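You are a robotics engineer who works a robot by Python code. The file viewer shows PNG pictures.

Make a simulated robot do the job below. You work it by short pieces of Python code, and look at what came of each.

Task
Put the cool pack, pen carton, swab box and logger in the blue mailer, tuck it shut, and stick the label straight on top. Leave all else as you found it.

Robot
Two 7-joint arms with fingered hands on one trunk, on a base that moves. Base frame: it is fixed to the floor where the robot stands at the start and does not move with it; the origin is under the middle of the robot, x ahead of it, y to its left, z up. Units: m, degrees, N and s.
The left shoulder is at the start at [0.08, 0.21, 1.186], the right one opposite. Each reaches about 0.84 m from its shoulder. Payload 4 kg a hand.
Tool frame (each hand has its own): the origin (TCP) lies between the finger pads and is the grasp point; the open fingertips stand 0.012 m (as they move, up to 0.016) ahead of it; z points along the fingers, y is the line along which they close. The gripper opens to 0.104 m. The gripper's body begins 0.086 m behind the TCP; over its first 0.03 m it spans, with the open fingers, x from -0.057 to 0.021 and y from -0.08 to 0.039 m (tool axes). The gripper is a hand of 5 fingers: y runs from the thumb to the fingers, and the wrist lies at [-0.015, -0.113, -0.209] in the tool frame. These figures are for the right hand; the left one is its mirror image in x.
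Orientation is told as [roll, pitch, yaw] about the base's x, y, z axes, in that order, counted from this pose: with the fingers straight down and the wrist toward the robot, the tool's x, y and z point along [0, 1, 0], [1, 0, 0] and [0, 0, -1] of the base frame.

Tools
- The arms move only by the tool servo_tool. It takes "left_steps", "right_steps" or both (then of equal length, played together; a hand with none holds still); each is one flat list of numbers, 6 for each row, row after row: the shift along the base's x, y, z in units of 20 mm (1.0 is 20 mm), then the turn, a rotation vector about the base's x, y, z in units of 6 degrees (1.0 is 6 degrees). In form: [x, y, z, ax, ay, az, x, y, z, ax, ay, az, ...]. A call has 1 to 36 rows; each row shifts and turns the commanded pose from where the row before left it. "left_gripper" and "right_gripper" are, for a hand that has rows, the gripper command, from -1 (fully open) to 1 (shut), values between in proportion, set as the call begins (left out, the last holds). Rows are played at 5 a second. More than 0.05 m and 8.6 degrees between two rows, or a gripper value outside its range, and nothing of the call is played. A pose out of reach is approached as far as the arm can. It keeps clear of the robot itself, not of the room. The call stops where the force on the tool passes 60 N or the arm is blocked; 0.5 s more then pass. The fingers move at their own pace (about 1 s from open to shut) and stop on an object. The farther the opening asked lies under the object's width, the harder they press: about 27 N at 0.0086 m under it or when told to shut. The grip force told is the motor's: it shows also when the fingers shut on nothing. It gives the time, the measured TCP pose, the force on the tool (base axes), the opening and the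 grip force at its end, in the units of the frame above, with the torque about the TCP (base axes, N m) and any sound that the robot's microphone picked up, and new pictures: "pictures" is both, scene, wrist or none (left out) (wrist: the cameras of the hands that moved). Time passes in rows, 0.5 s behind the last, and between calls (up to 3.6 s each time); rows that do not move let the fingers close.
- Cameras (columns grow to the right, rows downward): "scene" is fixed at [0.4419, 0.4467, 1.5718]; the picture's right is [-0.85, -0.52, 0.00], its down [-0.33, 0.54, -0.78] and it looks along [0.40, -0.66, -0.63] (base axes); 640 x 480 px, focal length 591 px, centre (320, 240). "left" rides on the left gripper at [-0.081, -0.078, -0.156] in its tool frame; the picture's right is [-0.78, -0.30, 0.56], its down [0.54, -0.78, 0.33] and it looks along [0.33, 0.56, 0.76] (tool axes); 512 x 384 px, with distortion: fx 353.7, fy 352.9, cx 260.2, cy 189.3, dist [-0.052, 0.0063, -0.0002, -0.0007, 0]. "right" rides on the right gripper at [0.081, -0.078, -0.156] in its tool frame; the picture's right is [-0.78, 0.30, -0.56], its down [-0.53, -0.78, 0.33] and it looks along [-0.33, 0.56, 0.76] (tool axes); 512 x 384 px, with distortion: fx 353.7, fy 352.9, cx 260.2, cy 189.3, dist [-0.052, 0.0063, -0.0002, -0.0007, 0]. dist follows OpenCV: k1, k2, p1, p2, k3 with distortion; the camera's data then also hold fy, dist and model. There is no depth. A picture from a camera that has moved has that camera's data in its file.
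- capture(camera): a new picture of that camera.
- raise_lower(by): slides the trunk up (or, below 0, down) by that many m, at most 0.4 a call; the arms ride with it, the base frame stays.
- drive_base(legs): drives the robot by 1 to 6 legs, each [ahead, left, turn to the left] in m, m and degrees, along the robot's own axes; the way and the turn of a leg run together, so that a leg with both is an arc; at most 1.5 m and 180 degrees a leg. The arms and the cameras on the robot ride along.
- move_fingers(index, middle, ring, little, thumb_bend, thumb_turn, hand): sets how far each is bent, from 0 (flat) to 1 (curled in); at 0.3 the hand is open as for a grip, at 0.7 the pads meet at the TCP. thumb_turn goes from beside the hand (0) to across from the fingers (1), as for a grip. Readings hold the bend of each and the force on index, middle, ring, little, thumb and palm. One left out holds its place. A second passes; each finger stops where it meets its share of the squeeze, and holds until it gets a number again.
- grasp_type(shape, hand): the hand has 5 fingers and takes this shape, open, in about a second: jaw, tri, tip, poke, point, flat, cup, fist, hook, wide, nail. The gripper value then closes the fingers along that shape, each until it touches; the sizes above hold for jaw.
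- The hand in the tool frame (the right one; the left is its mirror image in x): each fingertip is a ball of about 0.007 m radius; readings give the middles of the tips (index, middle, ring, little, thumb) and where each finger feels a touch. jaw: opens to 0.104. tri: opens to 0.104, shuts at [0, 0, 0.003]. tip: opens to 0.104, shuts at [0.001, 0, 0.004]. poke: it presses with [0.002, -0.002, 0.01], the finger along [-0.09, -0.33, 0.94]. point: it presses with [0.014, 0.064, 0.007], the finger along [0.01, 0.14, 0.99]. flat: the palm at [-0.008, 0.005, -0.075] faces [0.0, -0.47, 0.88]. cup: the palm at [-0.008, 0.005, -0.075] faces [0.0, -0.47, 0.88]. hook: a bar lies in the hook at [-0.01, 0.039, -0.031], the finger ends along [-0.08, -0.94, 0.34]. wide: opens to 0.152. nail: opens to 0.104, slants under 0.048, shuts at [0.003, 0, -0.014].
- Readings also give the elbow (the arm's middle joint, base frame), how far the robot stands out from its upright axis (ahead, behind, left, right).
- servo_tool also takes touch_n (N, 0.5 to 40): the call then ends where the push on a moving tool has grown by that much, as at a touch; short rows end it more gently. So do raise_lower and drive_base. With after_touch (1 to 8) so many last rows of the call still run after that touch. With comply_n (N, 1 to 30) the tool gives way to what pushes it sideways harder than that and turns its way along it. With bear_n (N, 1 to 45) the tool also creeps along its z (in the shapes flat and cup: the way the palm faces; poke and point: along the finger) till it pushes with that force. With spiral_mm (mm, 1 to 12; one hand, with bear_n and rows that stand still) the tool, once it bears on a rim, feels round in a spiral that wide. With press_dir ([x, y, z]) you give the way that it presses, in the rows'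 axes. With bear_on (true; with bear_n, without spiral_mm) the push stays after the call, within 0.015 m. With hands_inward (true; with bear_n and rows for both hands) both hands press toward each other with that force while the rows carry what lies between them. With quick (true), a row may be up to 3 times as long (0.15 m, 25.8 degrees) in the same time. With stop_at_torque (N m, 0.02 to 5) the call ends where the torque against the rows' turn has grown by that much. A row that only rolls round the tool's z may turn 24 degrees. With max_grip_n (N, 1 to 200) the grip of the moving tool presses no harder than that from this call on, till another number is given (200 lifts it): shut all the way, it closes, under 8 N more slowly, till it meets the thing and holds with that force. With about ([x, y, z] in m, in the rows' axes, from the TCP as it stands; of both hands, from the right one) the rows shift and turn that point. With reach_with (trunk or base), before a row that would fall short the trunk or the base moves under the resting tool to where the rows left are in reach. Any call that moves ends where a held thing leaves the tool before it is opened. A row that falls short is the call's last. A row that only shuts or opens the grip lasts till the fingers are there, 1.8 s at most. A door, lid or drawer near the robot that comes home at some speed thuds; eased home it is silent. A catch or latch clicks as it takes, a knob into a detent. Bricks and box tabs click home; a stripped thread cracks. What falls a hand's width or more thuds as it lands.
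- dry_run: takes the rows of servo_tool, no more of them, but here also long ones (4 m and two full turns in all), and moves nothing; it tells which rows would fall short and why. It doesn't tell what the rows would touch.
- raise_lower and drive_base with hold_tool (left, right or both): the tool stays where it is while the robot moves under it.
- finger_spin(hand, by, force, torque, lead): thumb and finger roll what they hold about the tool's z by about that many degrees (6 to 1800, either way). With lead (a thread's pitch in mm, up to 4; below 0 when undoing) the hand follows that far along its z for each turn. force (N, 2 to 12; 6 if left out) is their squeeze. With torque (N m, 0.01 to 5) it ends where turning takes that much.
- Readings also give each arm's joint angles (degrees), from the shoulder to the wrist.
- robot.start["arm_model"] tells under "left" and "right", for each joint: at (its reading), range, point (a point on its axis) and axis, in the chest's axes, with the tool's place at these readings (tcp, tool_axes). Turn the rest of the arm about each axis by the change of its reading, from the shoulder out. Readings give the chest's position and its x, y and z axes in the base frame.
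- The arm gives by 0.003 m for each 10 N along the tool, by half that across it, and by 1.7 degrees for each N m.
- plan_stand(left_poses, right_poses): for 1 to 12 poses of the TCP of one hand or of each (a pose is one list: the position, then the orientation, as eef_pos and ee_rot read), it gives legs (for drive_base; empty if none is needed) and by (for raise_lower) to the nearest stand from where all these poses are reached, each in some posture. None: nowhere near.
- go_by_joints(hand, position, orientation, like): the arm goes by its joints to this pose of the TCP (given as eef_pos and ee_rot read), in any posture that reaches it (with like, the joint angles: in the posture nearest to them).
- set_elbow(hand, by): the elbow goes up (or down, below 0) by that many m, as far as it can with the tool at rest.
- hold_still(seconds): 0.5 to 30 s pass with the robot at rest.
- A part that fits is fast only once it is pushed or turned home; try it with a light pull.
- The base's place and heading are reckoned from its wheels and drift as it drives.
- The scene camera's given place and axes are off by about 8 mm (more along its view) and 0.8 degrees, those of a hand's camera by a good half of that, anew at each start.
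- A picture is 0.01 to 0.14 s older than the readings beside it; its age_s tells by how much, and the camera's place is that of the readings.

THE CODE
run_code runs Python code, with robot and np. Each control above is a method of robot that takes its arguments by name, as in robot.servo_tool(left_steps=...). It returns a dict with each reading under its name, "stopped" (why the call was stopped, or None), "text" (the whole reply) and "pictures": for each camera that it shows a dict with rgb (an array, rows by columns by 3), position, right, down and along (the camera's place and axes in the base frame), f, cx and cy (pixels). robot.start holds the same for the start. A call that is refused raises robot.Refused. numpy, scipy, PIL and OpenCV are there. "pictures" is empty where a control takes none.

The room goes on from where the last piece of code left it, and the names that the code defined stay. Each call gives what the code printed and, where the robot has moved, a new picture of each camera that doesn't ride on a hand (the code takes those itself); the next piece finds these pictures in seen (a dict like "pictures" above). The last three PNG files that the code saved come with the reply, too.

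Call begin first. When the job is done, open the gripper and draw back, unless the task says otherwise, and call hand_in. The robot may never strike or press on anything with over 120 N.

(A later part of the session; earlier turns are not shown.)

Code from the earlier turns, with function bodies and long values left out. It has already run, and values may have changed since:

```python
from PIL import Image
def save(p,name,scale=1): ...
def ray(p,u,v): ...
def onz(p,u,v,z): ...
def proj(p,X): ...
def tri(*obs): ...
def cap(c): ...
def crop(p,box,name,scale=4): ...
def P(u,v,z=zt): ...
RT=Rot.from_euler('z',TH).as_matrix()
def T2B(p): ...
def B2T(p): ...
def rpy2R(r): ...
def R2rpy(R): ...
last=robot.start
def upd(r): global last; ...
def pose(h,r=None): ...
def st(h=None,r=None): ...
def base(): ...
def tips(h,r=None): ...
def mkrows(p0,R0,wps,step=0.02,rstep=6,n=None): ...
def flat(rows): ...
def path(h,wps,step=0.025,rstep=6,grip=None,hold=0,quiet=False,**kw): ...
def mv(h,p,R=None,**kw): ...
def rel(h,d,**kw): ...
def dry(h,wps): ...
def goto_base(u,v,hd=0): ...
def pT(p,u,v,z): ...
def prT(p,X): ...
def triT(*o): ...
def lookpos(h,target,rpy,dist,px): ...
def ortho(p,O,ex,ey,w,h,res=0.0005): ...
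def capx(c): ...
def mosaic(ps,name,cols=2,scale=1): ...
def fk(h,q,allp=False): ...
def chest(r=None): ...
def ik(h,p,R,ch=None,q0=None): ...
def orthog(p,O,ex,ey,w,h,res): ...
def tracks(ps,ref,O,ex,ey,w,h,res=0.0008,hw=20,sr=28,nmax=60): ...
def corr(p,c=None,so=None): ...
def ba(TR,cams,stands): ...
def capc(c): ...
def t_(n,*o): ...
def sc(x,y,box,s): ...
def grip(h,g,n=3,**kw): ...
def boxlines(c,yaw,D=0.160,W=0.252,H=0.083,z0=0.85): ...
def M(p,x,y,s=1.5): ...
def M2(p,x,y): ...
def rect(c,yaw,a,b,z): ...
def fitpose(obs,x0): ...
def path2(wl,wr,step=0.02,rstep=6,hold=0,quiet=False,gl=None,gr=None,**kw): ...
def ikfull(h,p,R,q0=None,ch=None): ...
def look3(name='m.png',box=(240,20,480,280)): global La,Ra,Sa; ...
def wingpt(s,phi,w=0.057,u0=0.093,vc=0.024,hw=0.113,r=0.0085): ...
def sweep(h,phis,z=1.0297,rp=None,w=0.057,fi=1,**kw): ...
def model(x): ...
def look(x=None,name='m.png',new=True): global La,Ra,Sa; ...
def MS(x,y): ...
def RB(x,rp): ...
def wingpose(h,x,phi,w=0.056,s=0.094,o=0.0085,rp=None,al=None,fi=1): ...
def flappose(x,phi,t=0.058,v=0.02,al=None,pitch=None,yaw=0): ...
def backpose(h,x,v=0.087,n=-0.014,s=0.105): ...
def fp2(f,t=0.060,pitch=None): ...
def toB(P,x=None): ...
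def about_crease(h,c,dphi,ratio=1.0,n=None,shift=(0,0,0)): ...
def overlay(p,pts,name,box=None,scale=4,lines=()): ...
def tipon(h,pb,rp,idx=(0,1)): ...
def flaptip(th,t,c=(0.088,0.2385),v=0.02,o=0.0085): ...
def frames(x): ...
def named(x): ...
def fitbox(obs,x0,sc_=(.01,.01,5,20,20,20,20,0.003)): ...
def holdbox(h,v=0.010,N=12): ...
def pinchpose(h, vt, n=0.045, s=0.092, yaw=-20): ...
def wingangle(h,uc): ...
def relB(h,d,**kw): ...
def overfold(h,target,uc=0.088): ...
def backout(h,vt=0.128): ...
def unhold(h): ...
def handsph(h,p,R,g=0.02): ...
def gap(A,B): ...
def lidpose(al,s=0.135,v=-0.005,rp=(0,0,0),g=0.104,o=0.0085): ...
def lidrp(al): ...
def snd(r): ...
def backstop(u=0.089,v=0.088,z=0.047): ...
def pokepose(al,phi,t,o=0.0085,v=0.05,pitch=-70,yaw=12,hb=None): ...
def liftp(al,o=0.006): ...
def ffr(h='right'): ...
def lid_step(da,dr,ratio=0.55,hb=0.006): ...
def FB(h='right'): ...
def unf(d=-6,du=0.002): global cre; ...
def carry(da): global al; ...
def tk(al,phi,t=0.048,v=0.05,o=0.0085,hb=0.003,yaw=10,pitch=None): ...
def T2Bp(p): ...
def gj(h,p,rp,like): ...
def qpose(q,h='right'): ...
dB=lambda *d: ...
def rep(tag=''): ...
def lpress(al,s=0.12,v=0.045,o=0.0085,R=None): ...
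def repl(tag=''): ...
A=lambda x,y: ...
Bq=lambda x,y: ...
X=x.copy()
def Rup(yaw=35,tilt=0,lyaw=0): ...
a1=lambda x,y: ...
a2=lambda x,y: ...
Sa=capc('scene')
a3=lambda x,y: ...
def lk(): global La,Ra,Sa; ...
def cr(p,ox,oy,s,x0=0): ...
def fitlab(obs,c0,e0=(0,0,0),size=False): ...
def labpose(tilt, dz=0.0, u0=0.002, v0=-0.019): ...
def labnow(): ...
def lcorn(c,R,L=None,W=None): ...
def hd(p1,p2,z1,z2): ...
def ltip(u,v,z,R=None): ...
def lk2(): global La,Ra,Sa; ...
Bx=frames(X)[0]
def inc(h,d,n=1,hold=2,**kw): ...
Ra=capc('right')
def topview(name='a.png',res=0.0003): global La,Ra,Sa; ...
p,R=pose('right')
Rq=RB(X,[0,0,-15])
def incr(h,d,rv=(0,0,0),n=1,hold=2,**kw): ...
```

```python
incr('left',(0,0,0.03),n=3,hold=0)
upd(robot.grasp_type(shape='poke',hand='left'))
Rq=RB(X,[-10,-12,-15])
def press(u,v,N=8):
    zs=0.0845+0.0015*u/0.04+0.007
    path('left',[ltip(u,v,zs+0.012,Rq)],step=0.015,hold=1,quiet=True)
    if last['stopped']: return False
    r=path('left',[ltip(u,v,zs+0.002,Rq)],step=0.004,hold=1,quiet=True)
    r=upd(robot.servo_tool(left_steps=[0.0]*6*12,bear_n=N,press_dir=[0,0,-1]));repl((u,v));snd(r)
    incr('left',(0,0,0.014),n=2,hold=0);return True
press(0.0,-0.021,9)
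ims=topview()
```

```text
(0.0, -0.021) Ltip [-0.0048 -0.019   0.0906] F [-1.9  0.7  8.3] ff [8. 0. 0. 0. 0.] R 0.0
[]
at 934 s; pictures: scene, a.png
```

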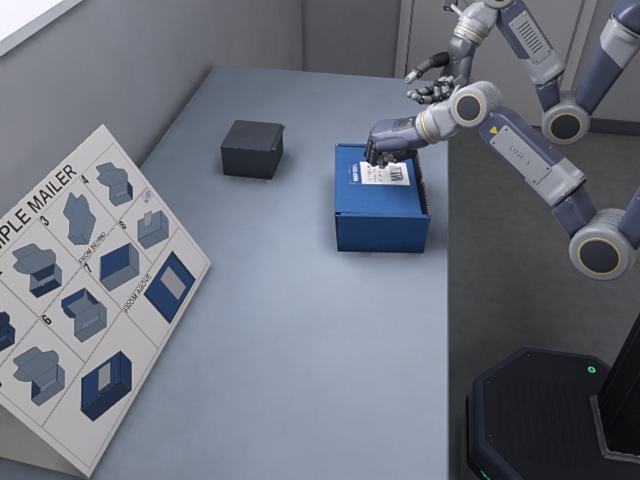

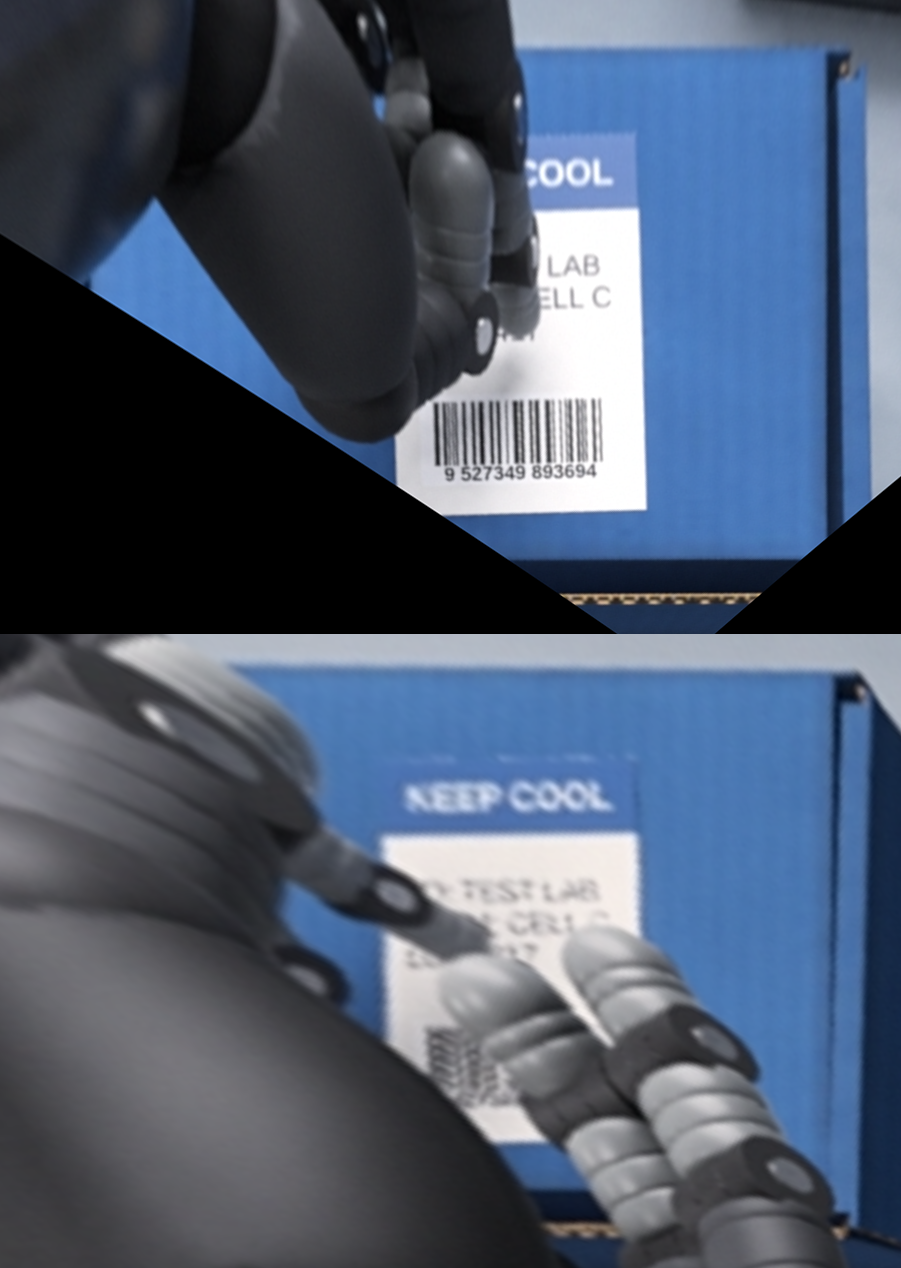

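```python
p,R=pose('right')
path('right',[(p+np.array([0.03,-0.11,0.01]),R)])
for u,v in [(0.046,0.005),(0.046,-0.044),(0.002,-0.046),(-0.040,-0.046),(-0.040,0.002),(0.002,0.004)]:
    if not press(u,v,8): break
ims=topview()
```

```text
right p [-0.0078 -0.2525  1.0479] rpy [ -17.6   69.8 -161.9] F [-0.4  0.1  1.1] w 0.0236 gf 0.1 ff [0.0, 0.0, 0.0, 0.0, 0.1, 0.2] q [23.5, 33.1, 1.7, 100.8, 34.4, -115.6, 141.9]
(0.046, 0.005) Ltip [0.0427 0.0054 0.092 ] F [-2.1  0.8  9. ] ff [9.  0.  0.1 0.  0. ] R 0.0
[]
(0.046, -0.044) Ltip [ 0.0429 -0.0433  0.0917] F [-1.9 -0.2  7.3] ff [7.5 0.  0.1 0.  0. ] R 0.1
[]
(0.002, -0.046) Ltip [-0.0009 -0.0445  0.0917] F [-1.1  0.9  7.4] ff [7.6 0.1 0.1 0.  0.1] R 0.0
[]
(-0.04, -0.046) Ltip [-0.0407 -0.045   0.0885] F [-1.3 -0.3  7.3] ff [7.4 0.  0.  0.  0. ] R 0.1
[]
(-0.04, 0.002) Ltip [-0.0428  0.0035  0.0881] F [-0.8  0.2  8.1] ff [7.7 0.1 0.  0.  0.1] R 0.1
[]
(0.002, 0.004) Ltip [-0.0034  0.0041  0.0908] F [-0.3  0.2  8.1] ff [8.3 0.  0.  0.  0. ] R 0.0
[]
at 971 s; pictures: scene, a.png
```

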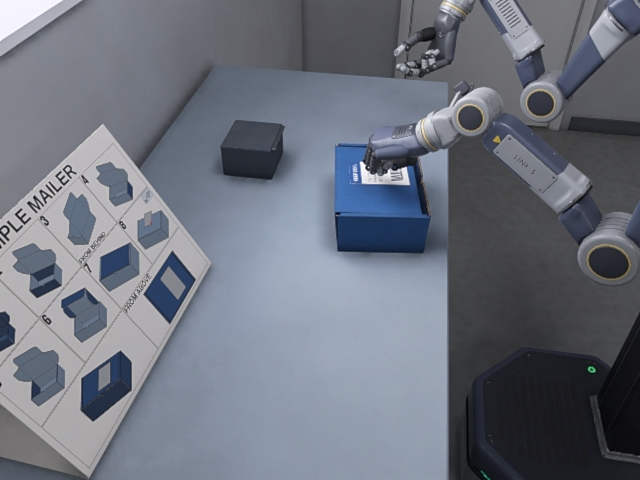

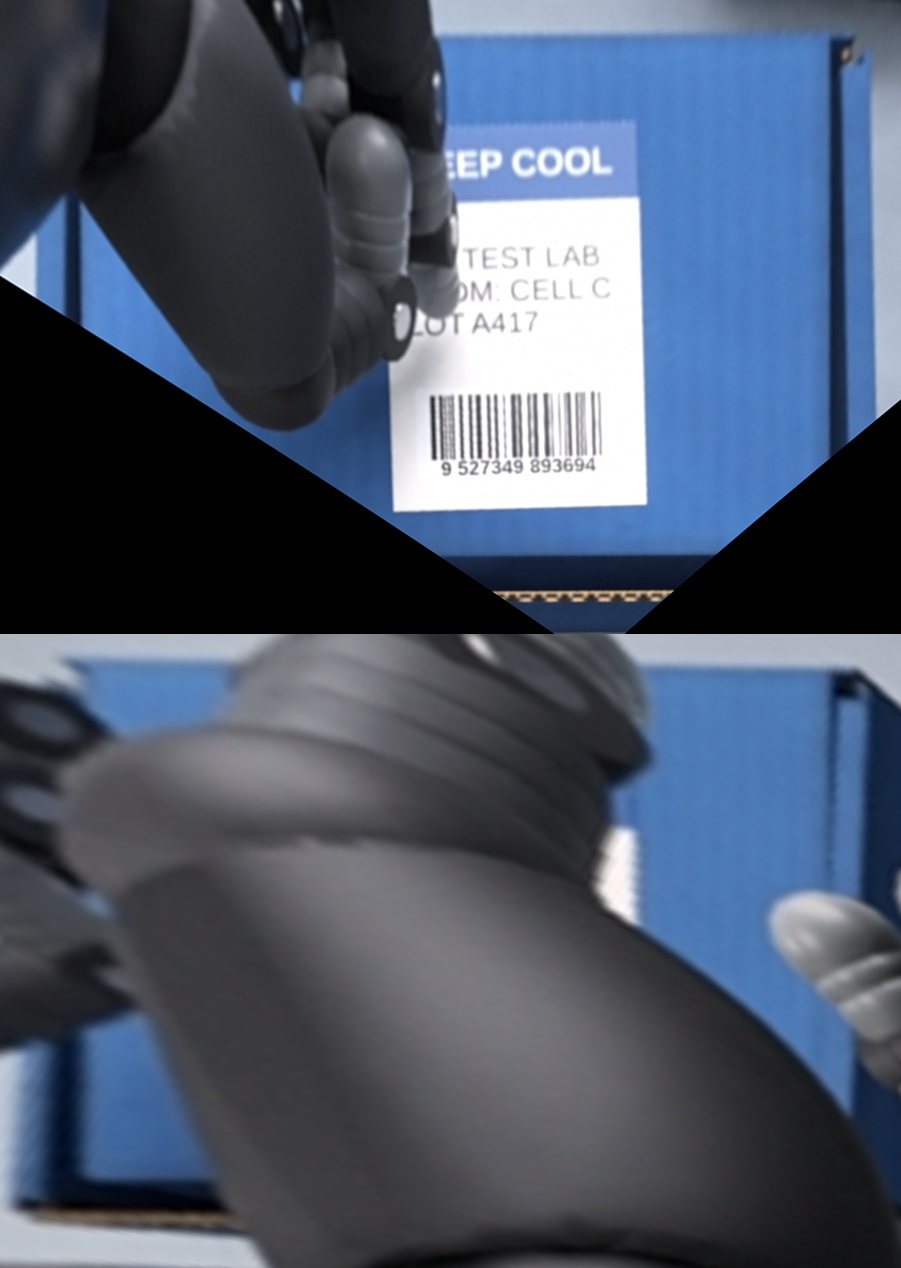

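```python
path('left',[ltip(-0.005,-0.02,0.103,Rq)],hold=1,quiet=True)
path('left',[ltip(-0.005,-0.02,0.093,Rq)],step=0.004,hold=1,quiet=True)
upd(robot.servo_tool(left_steps=[0.0]*6*10,bear_n=2.5,press_dir=[0,0,-1]));repl('on')
for k in range(4):
    incr('left',(0.002,0,0),n=1,hold=2);repl(k)
incr('left',(0,0,0.015),n=2,hold=0)
path('left',[ltip(0.002,0.004,0.106,Rq)],hold=3,quiet=True)
ims=topview()
```

```text
on Ltip [-0.0068 -0.0171  0.0906] F [-1.5  0.4  2.9] ff [2.6 0.1 0.  0.  0.1] R 0.1
0 Ltip [-0.0051 -0.0173  0.0903] F [-0.4 -0.6  3.6] ff [3.9 0.  0.  0.1 0.1] R 0.1
1 Ltip [-0.0037 -0.0184  0.0901] F [-0.4  1.3  3.8] ff [4.2 0.  0.  0.1 0. ] R 0.1
2 Ltip [-0.002  -0.017   0.0904] F [-2.7  0.2  5.1] ff [4.6 0.1 0.1 0.  0. ] R 0.0
3 Ltip [ 0.0037 -0.0178  0.0892] F [-1.1 -0.4  2.8] ff [3.2 0.  0.  0.1 0. ] R 0.0
at 980 s; pictures: scene, a.png
```

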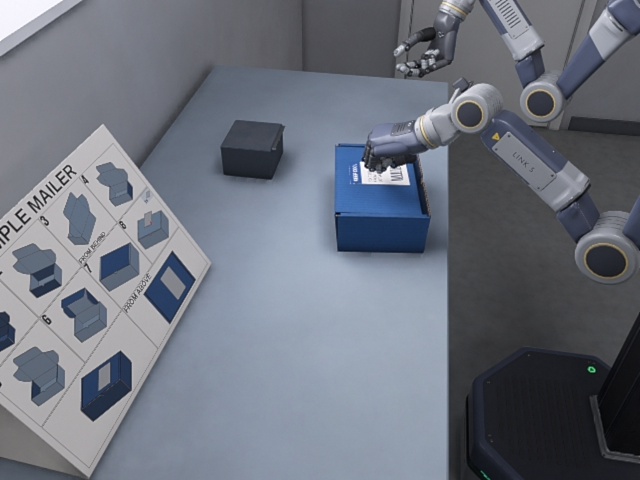

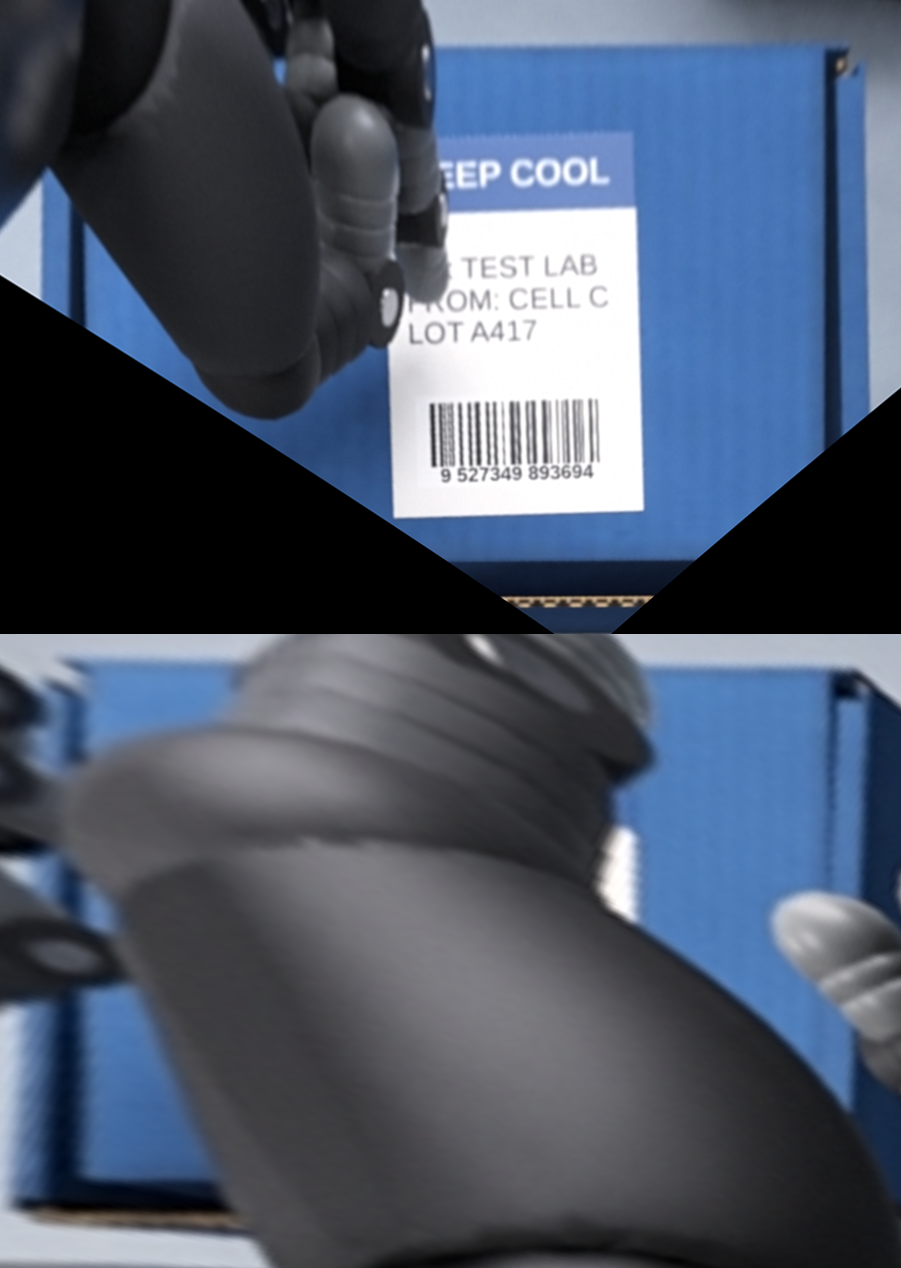

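```python
Rw=Rup(20,12,X[2]);Rq2=RB(X,[0,0,-10])
wr=[(Bx(-0.125,-0.12,0.14),Rw),(Bx(-0.118,-0.04,0.075),Rw)]
wl=[ltip(0.03,-0.02,0.13,Rq),ltip(0.103,-0.03,0.125,Rq2),ltip(0.103,-0.035,0.076,Rq2)]
r1_=dry('right',wr+[(Bx(-0.092,-0.04,0.075),Rw)]);r2_=dry('left',wl)
if 'every row' in r1_['text'] and 'every row' in r2_['text']:
    path('left',wl[:2]);path('left',wl[2:],step=0.006,touch_n=3,hold=2)
    if not last['stopped']:
        path('right',wr,grip=0.9,step=0.015,touch_n=4,hold=2)
    print(toB(tips('left')),toB(tips('right')))
    look(X)
```

```text
every row is in reach
right fingertips at the last pose, as now bent (base frame): [[0.801, -0.506, 0.919], [0.787, -0.494, 0.922], [0.737, -0.532, 0.944], [0.725, -0.529, 0.947], [0.798, -0.494, 0.956]]
every row is in reach
left fingertips at the last pose, as now bent (base frame): [[0.957, -0.4, 0.927], [0.949, -0.391, 0.976], [0.939, -0.378, 0.985], [0.934, -0.366, 0.992], [0.955, -0.405, 0.971]]
left p [0.1127 0.0049 0.9781] rpy [ 0.   0.  -1.2] F [ 0.3 -0.  -0.2] w 0.0002 gf 0.1 ff [0.0, 0.0, 0.0, 0.1, 0.0, 0.0] q [-17.1, 51.4, -12.9, 60.8, -6.2, -77.8, 26.9]
left p [ 0.1127 -0.0016  0.9304] rpy [-0.  -0.3 -1.8] F [-0.3 -0.1  0.7] w 0.0002 gf 0.0 ff [0.0, 0.0, 0.0, 0.1, 0.0, 0.0] q [-17.7, 48.2, -13.4, 56.4, -7.2, -70.3, 28.7]
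right p [-0.103  -0.0416  0.9241] rpy [ -20.7   77.8 -171.9] F [-0.4  0.1 -0.1] w 0.0037 gf 0.0 ff [0.0, 0.0, 0.0, 0.1, 0.0, 0.0] q [0.4, -12.6, -18.2, 117.9, 8.4, -65.8, 168.2]
[[ 0.1006 -0.0352  0.078 ]
 [ 0.0968 -0.023   0.1263]
 [ 0.0958 -0.0073  0.1352]
 [ 0.0971  0.0061  0.1418]
 [ 0.0947 -0.0386  0.1205]] [[-0.1146 -0.0477  0.0633]
 [-0.1209 -0.031   0.0642]
 [-0.1773 -0.037   0.093 ]
 [-0.1871 -0.0288  0.0972]
 [-0.1134 -0.0397  0.0839]]
at 997 s; pictures: scene, m.png, s.png
```

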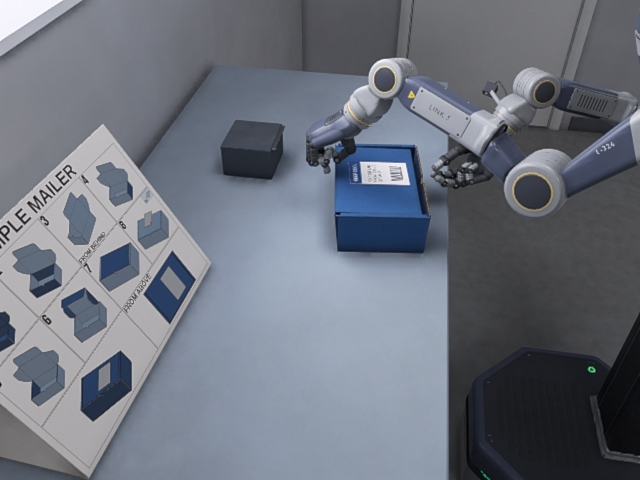

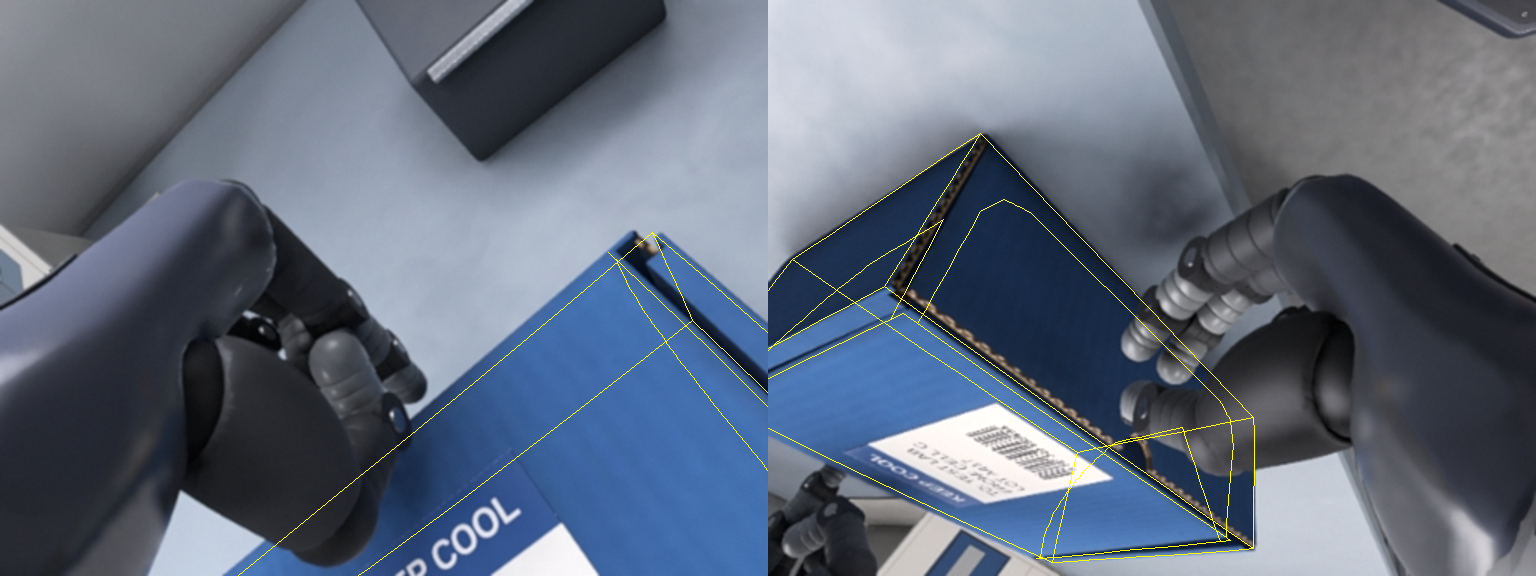

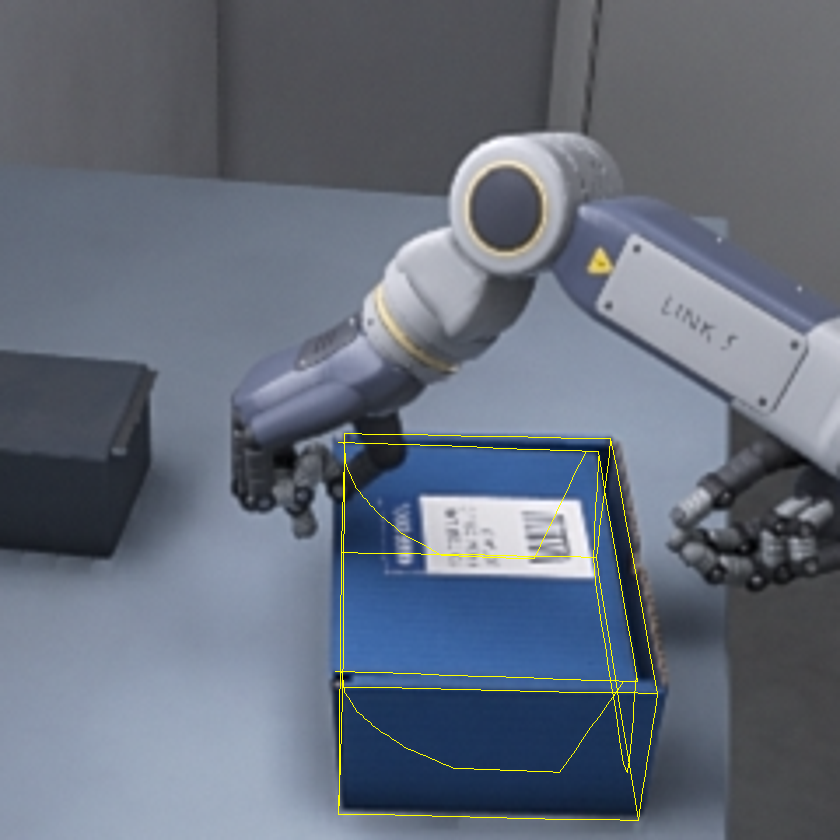

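```python
S0=capc('scene')
incr('right',(0.020,0.002,-0.008),n=4);incr('left',(-0.008,0,0),n=2)
def both(dl,dr,n=1,hold=2):
    vl=RT@dB(*dl)/0.02/n;vr=RT@dB(*dr)/0.02/n
    f=lambda v:[float(a) for a in list(v)+[0,0,0]]*n+[0.0]*6*hold
    return upd(robot.servo_tool(left_steps=f(vl),right_steps=f(vr)))
for k in range(9):
    fl,fr=ffr('left').sum(),ffr().sum()
    print(k,toB(tips('left'))[0],toB(tips('right'))[[0,4]].ravel(),ffr('left'),ffr());snd(last)
    if max(fl,fr)>4: break
    both((-0.0015,0,0),(0.0015,0,0))
upd(robot.hold_still(seconds=1.5))
S1=capc('scene')
both((0.016,0,0),(-0.018,0,0),n=5)
S2=capc('scene')
Image.fromarray(np.hstack([overlay(s,[],None,(320,185,440,260),4.5,()) for s in (S0,S1,S2)])).save('a.png')
```

```text
0 [ 0.0929 -0.0333  0.0777] [-0.0946 -0.0449  0.0563 -0.0955 -0.0368  0.0763] [0.5 0.  0.  0.1 0.  0. ] [0.  0.  0.1 0.  2.  0. ]
[]
1 [ 0.0931 -0.0339  0.0771] [-0.0941 -0.0445  0.0559 -0.0945 -0.0364  0.0759] [2.9 0.1 0.  0.  0.  0. ] [0.  0.  0.1 0.1 3.2 0. ]
[]
2 [ 0.0922 -0.0338  0.0752] [-0.0922 -0.0438  0.0551 -0.0929 -0.0369  0.0747] [3.7 0.1 0.  0.1 0.  0.1] [0.  0.  0.  0.  5.4 0. ]
[]
at 1005 s; pictures: scene, a.png
```

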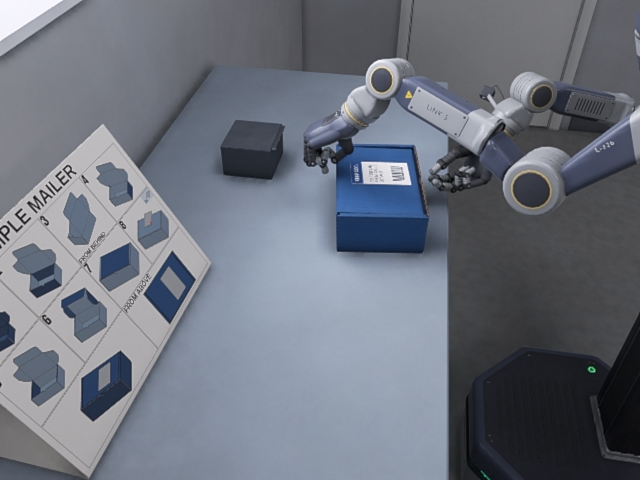

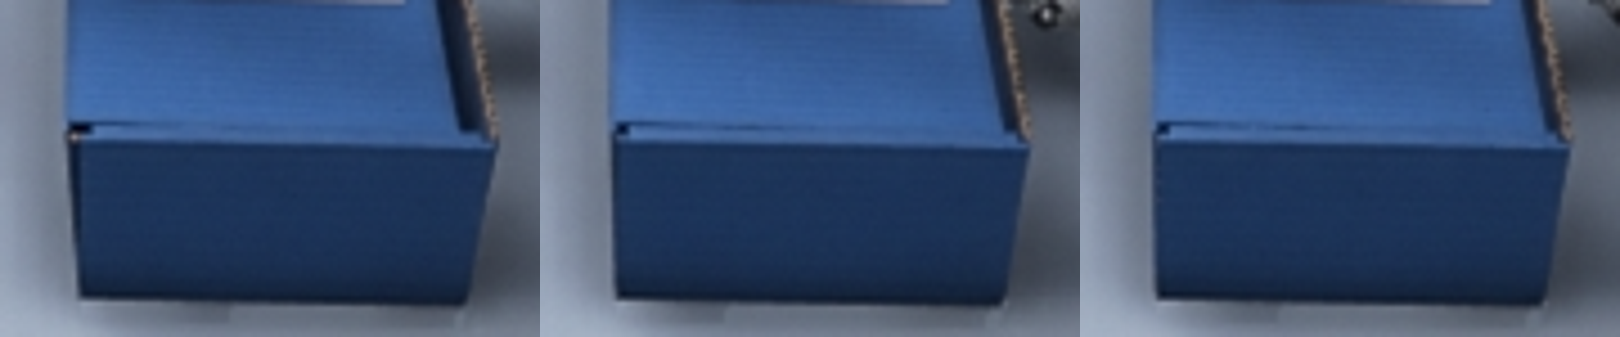

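```python
look(None)
overlay(Ra,[],'b.png',(0,60,340,384),3.2,())
```

```text
at 1005 s; pictures: m.png, s.png, b.png
```

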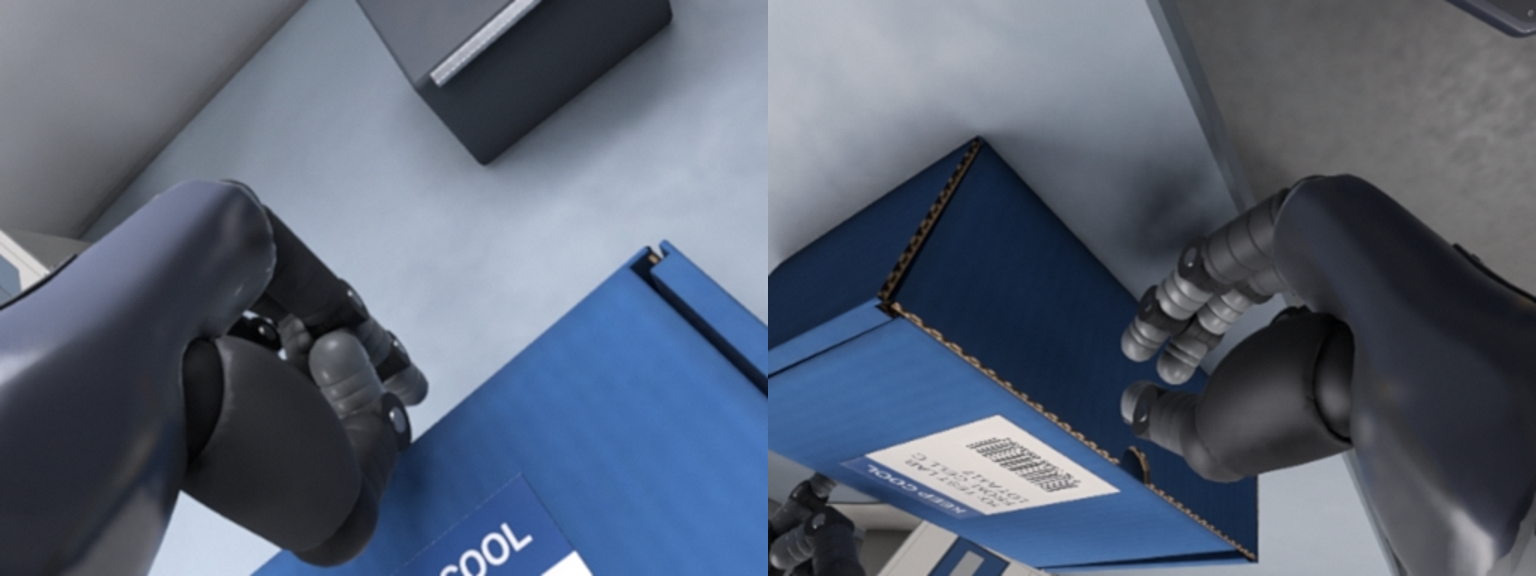

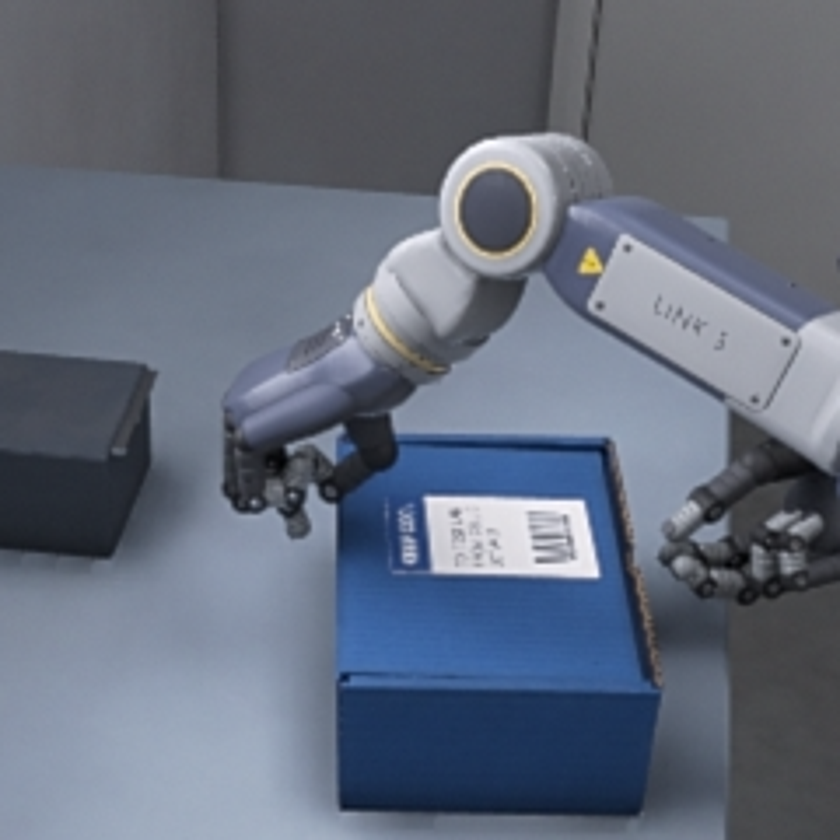

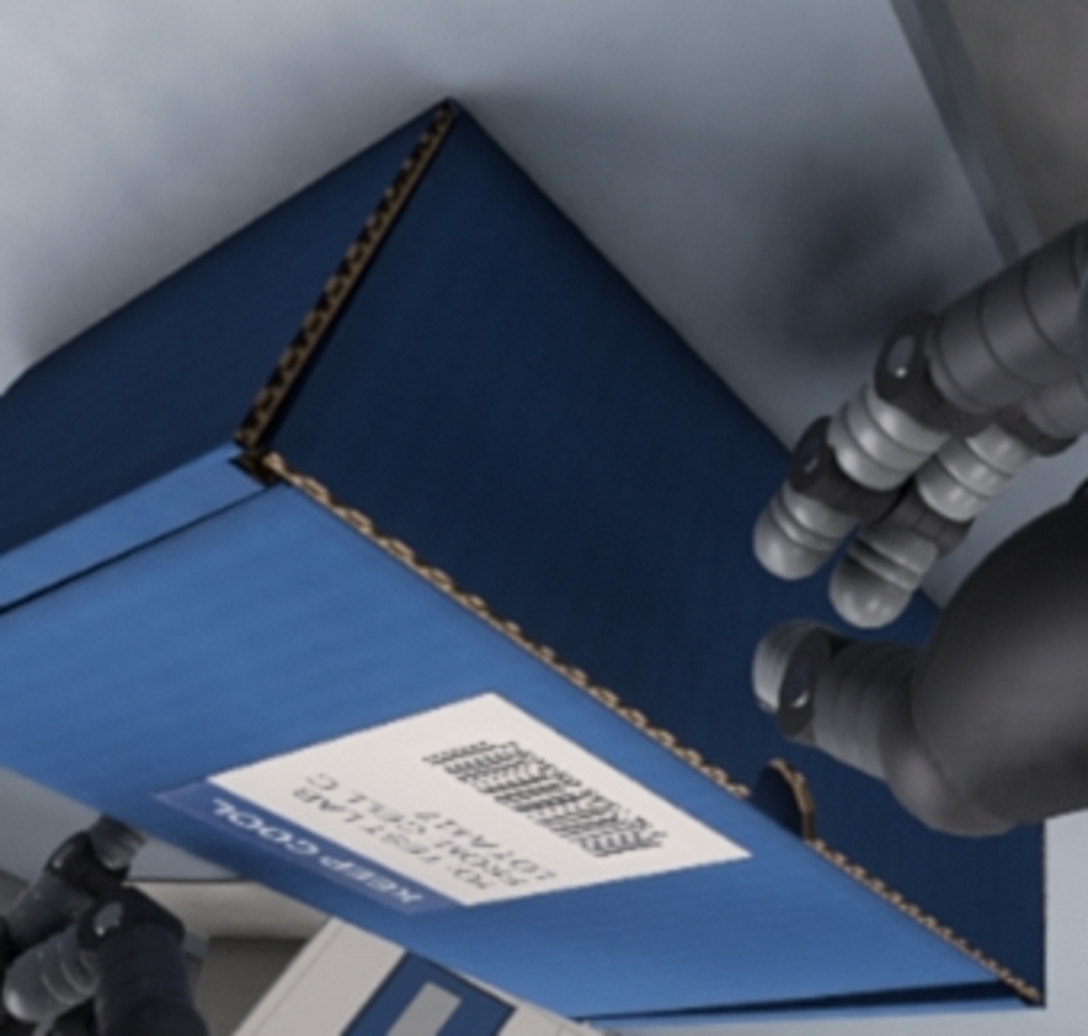

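```python
incr('left',(0.004,0,0.08),n=5,hold=0)
path('left',[(np.array([0.03,0.14,1.08]),[-10,-12,-15]),(np.array([-0.09,0.27,1.10]),[-18,-22,-28])])
p,R=pose('right')
wr=[(p+np.array([-0.005,-0.04,0.08]),R),(np.array([-0.06,-0.33,1.08]),Rup(10,5,0))]
r=dry('right',wr)
if 'every row' in r['text']: path('right',wr,step=0.015)
upd(robot.grasp_type(shape='jaw',hand='left'));upd(robot.grasp_type(shape='jaw',hand='right'))
upd(robot.servo_tool(left_steps=[0.0]*30,right_steps=[0.0]*30,left_gripper=-1,right_gripper=-1))
r=upd(robot.hold_still(seconds=15));snd(r);st()
look(None)
Image.fromarray(np.hstack([robot.start['pictures']['scene']['rgb'],Sa['rgb']])).save('a.png')
```

```text
left p [-0.0898  0.2688  1.0991] rpy [-18.1 -21.9 -27.8] F [ 0.5  0.5 -0.1] w 0.0002 gf 0.1 ff [0.0, 0.0, 0.0, 0.0, 0.0, 0.1] q [30.9, 30.7, 10.5, 109.6, 62.4, -111.6, -25.2]
every row is in reach
right fingertips at the last pose, as now bent (base frame): [[0.924, -0.774, 1.07], [0.915, -0.759, 1.07], [0.858, -0.776, 1.092], [0.846, -0.77, 1.094], [0.92, -0.766, 1.091]]
right p [-0.0603 -0.329   1.0797] rpy [  -9.2   85.  -179. ] F [-0.4 -0.6  0. ] w 0.0059 gf 0.2 ff [0.0, 0.1, 0.0, 0.1, 0.0, 0.0] q [31.2, 16.7, 7.7, 122.0, 33.6, -101.3, 148.7]
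[]
left p [-0.0906  0.2691  1.0986] rpy [-18.  -21.9 -27.9] F [-0.1 -0.6 -0.2] w 0.101 gf 0.0 ff [0.0, 0.1, 0.0, 0.1, 0.0, 0.1] q [31.0, 30.4, 10.6, 109.5, 62.4, -111.4, -25.6]
right p [-0.0604 -0.3287  1.0798] rpy [  -8.7   85.  -178.6] F [ 0.5  0.4 -0.1] w 0.1037 gf 0.1 ff [0.0, 0.1, 0.0, 0.1, 0.0, 0.1] q [31.1, 16.6, 7.7, 122.0, 33.5, -101.3, 148.8]
at 1034 s; pictures: scene, m.png, s.png, a.png
```

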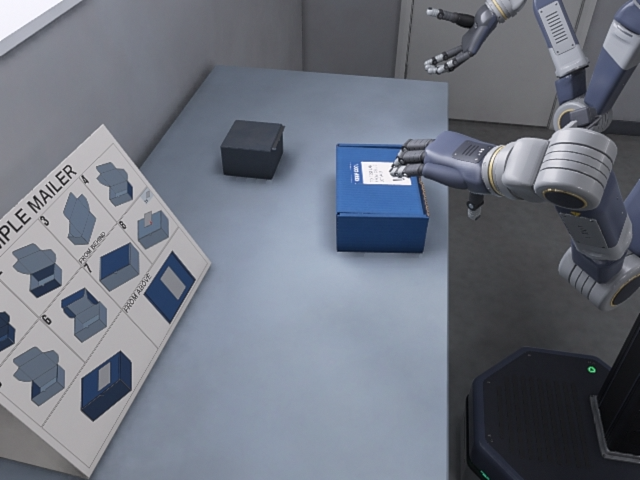

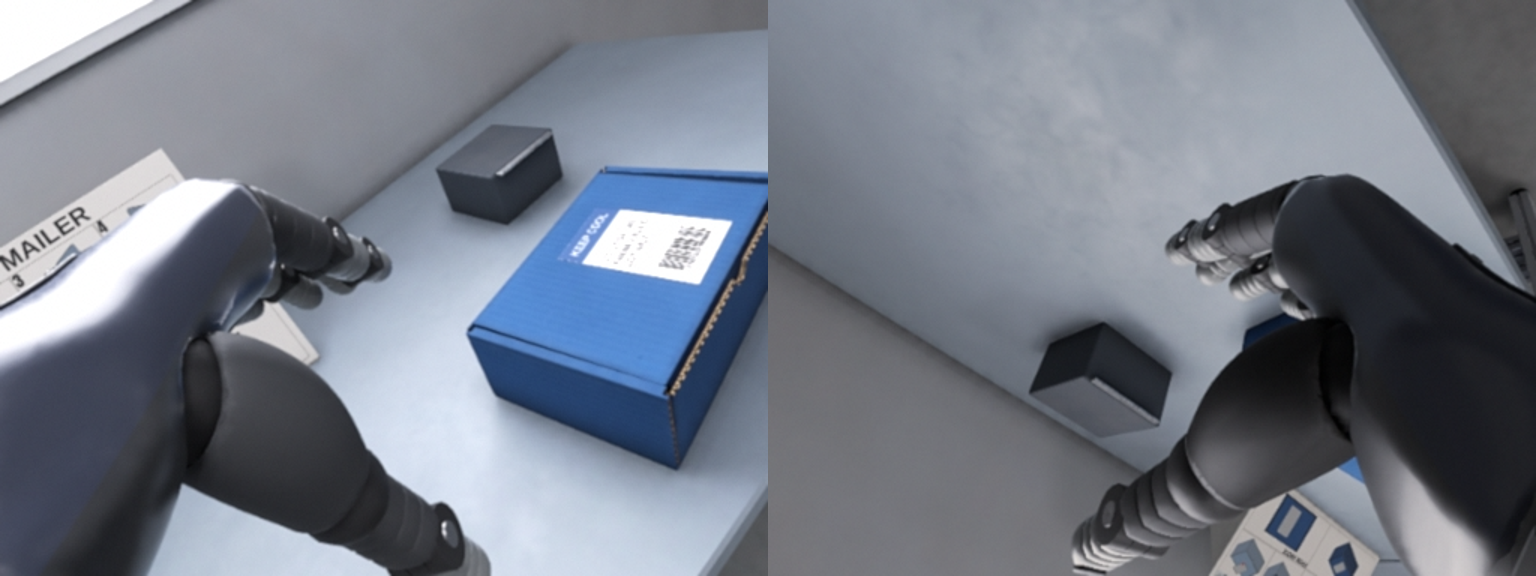

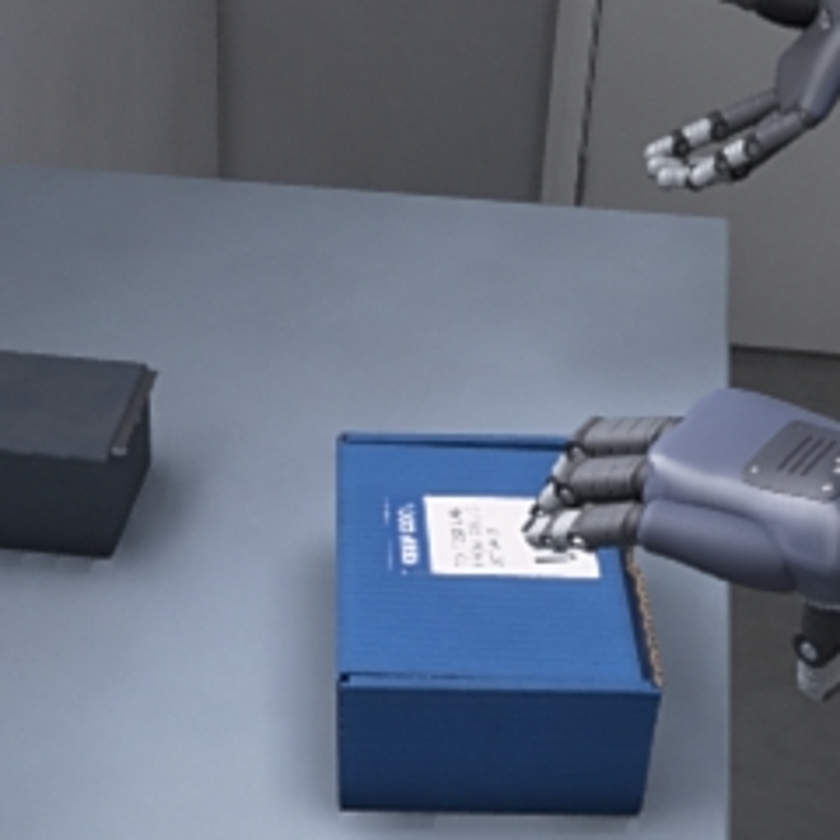

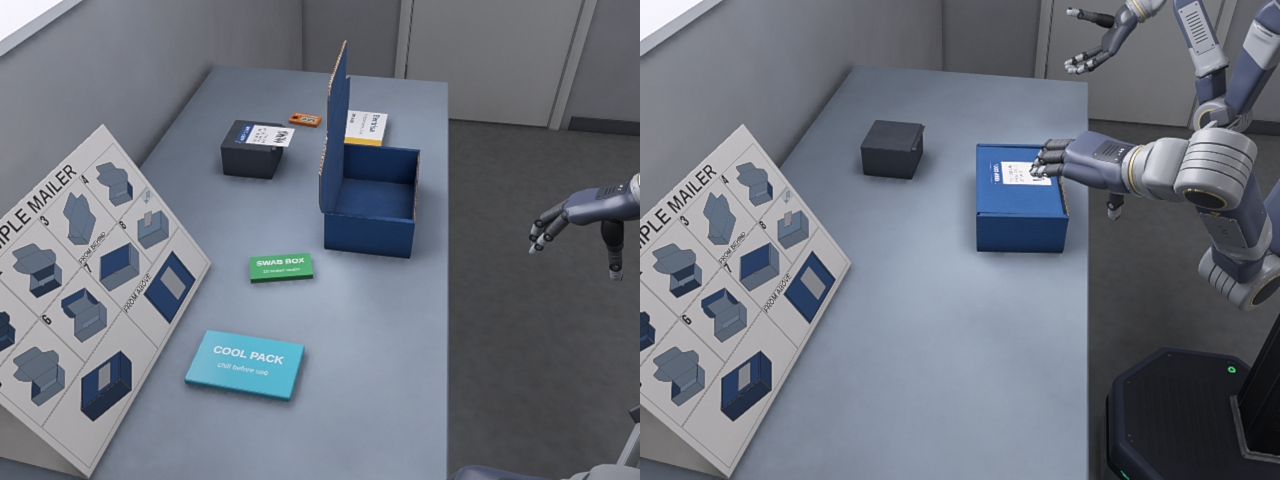

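Request:
hand_in()

```text
Handed in.
```

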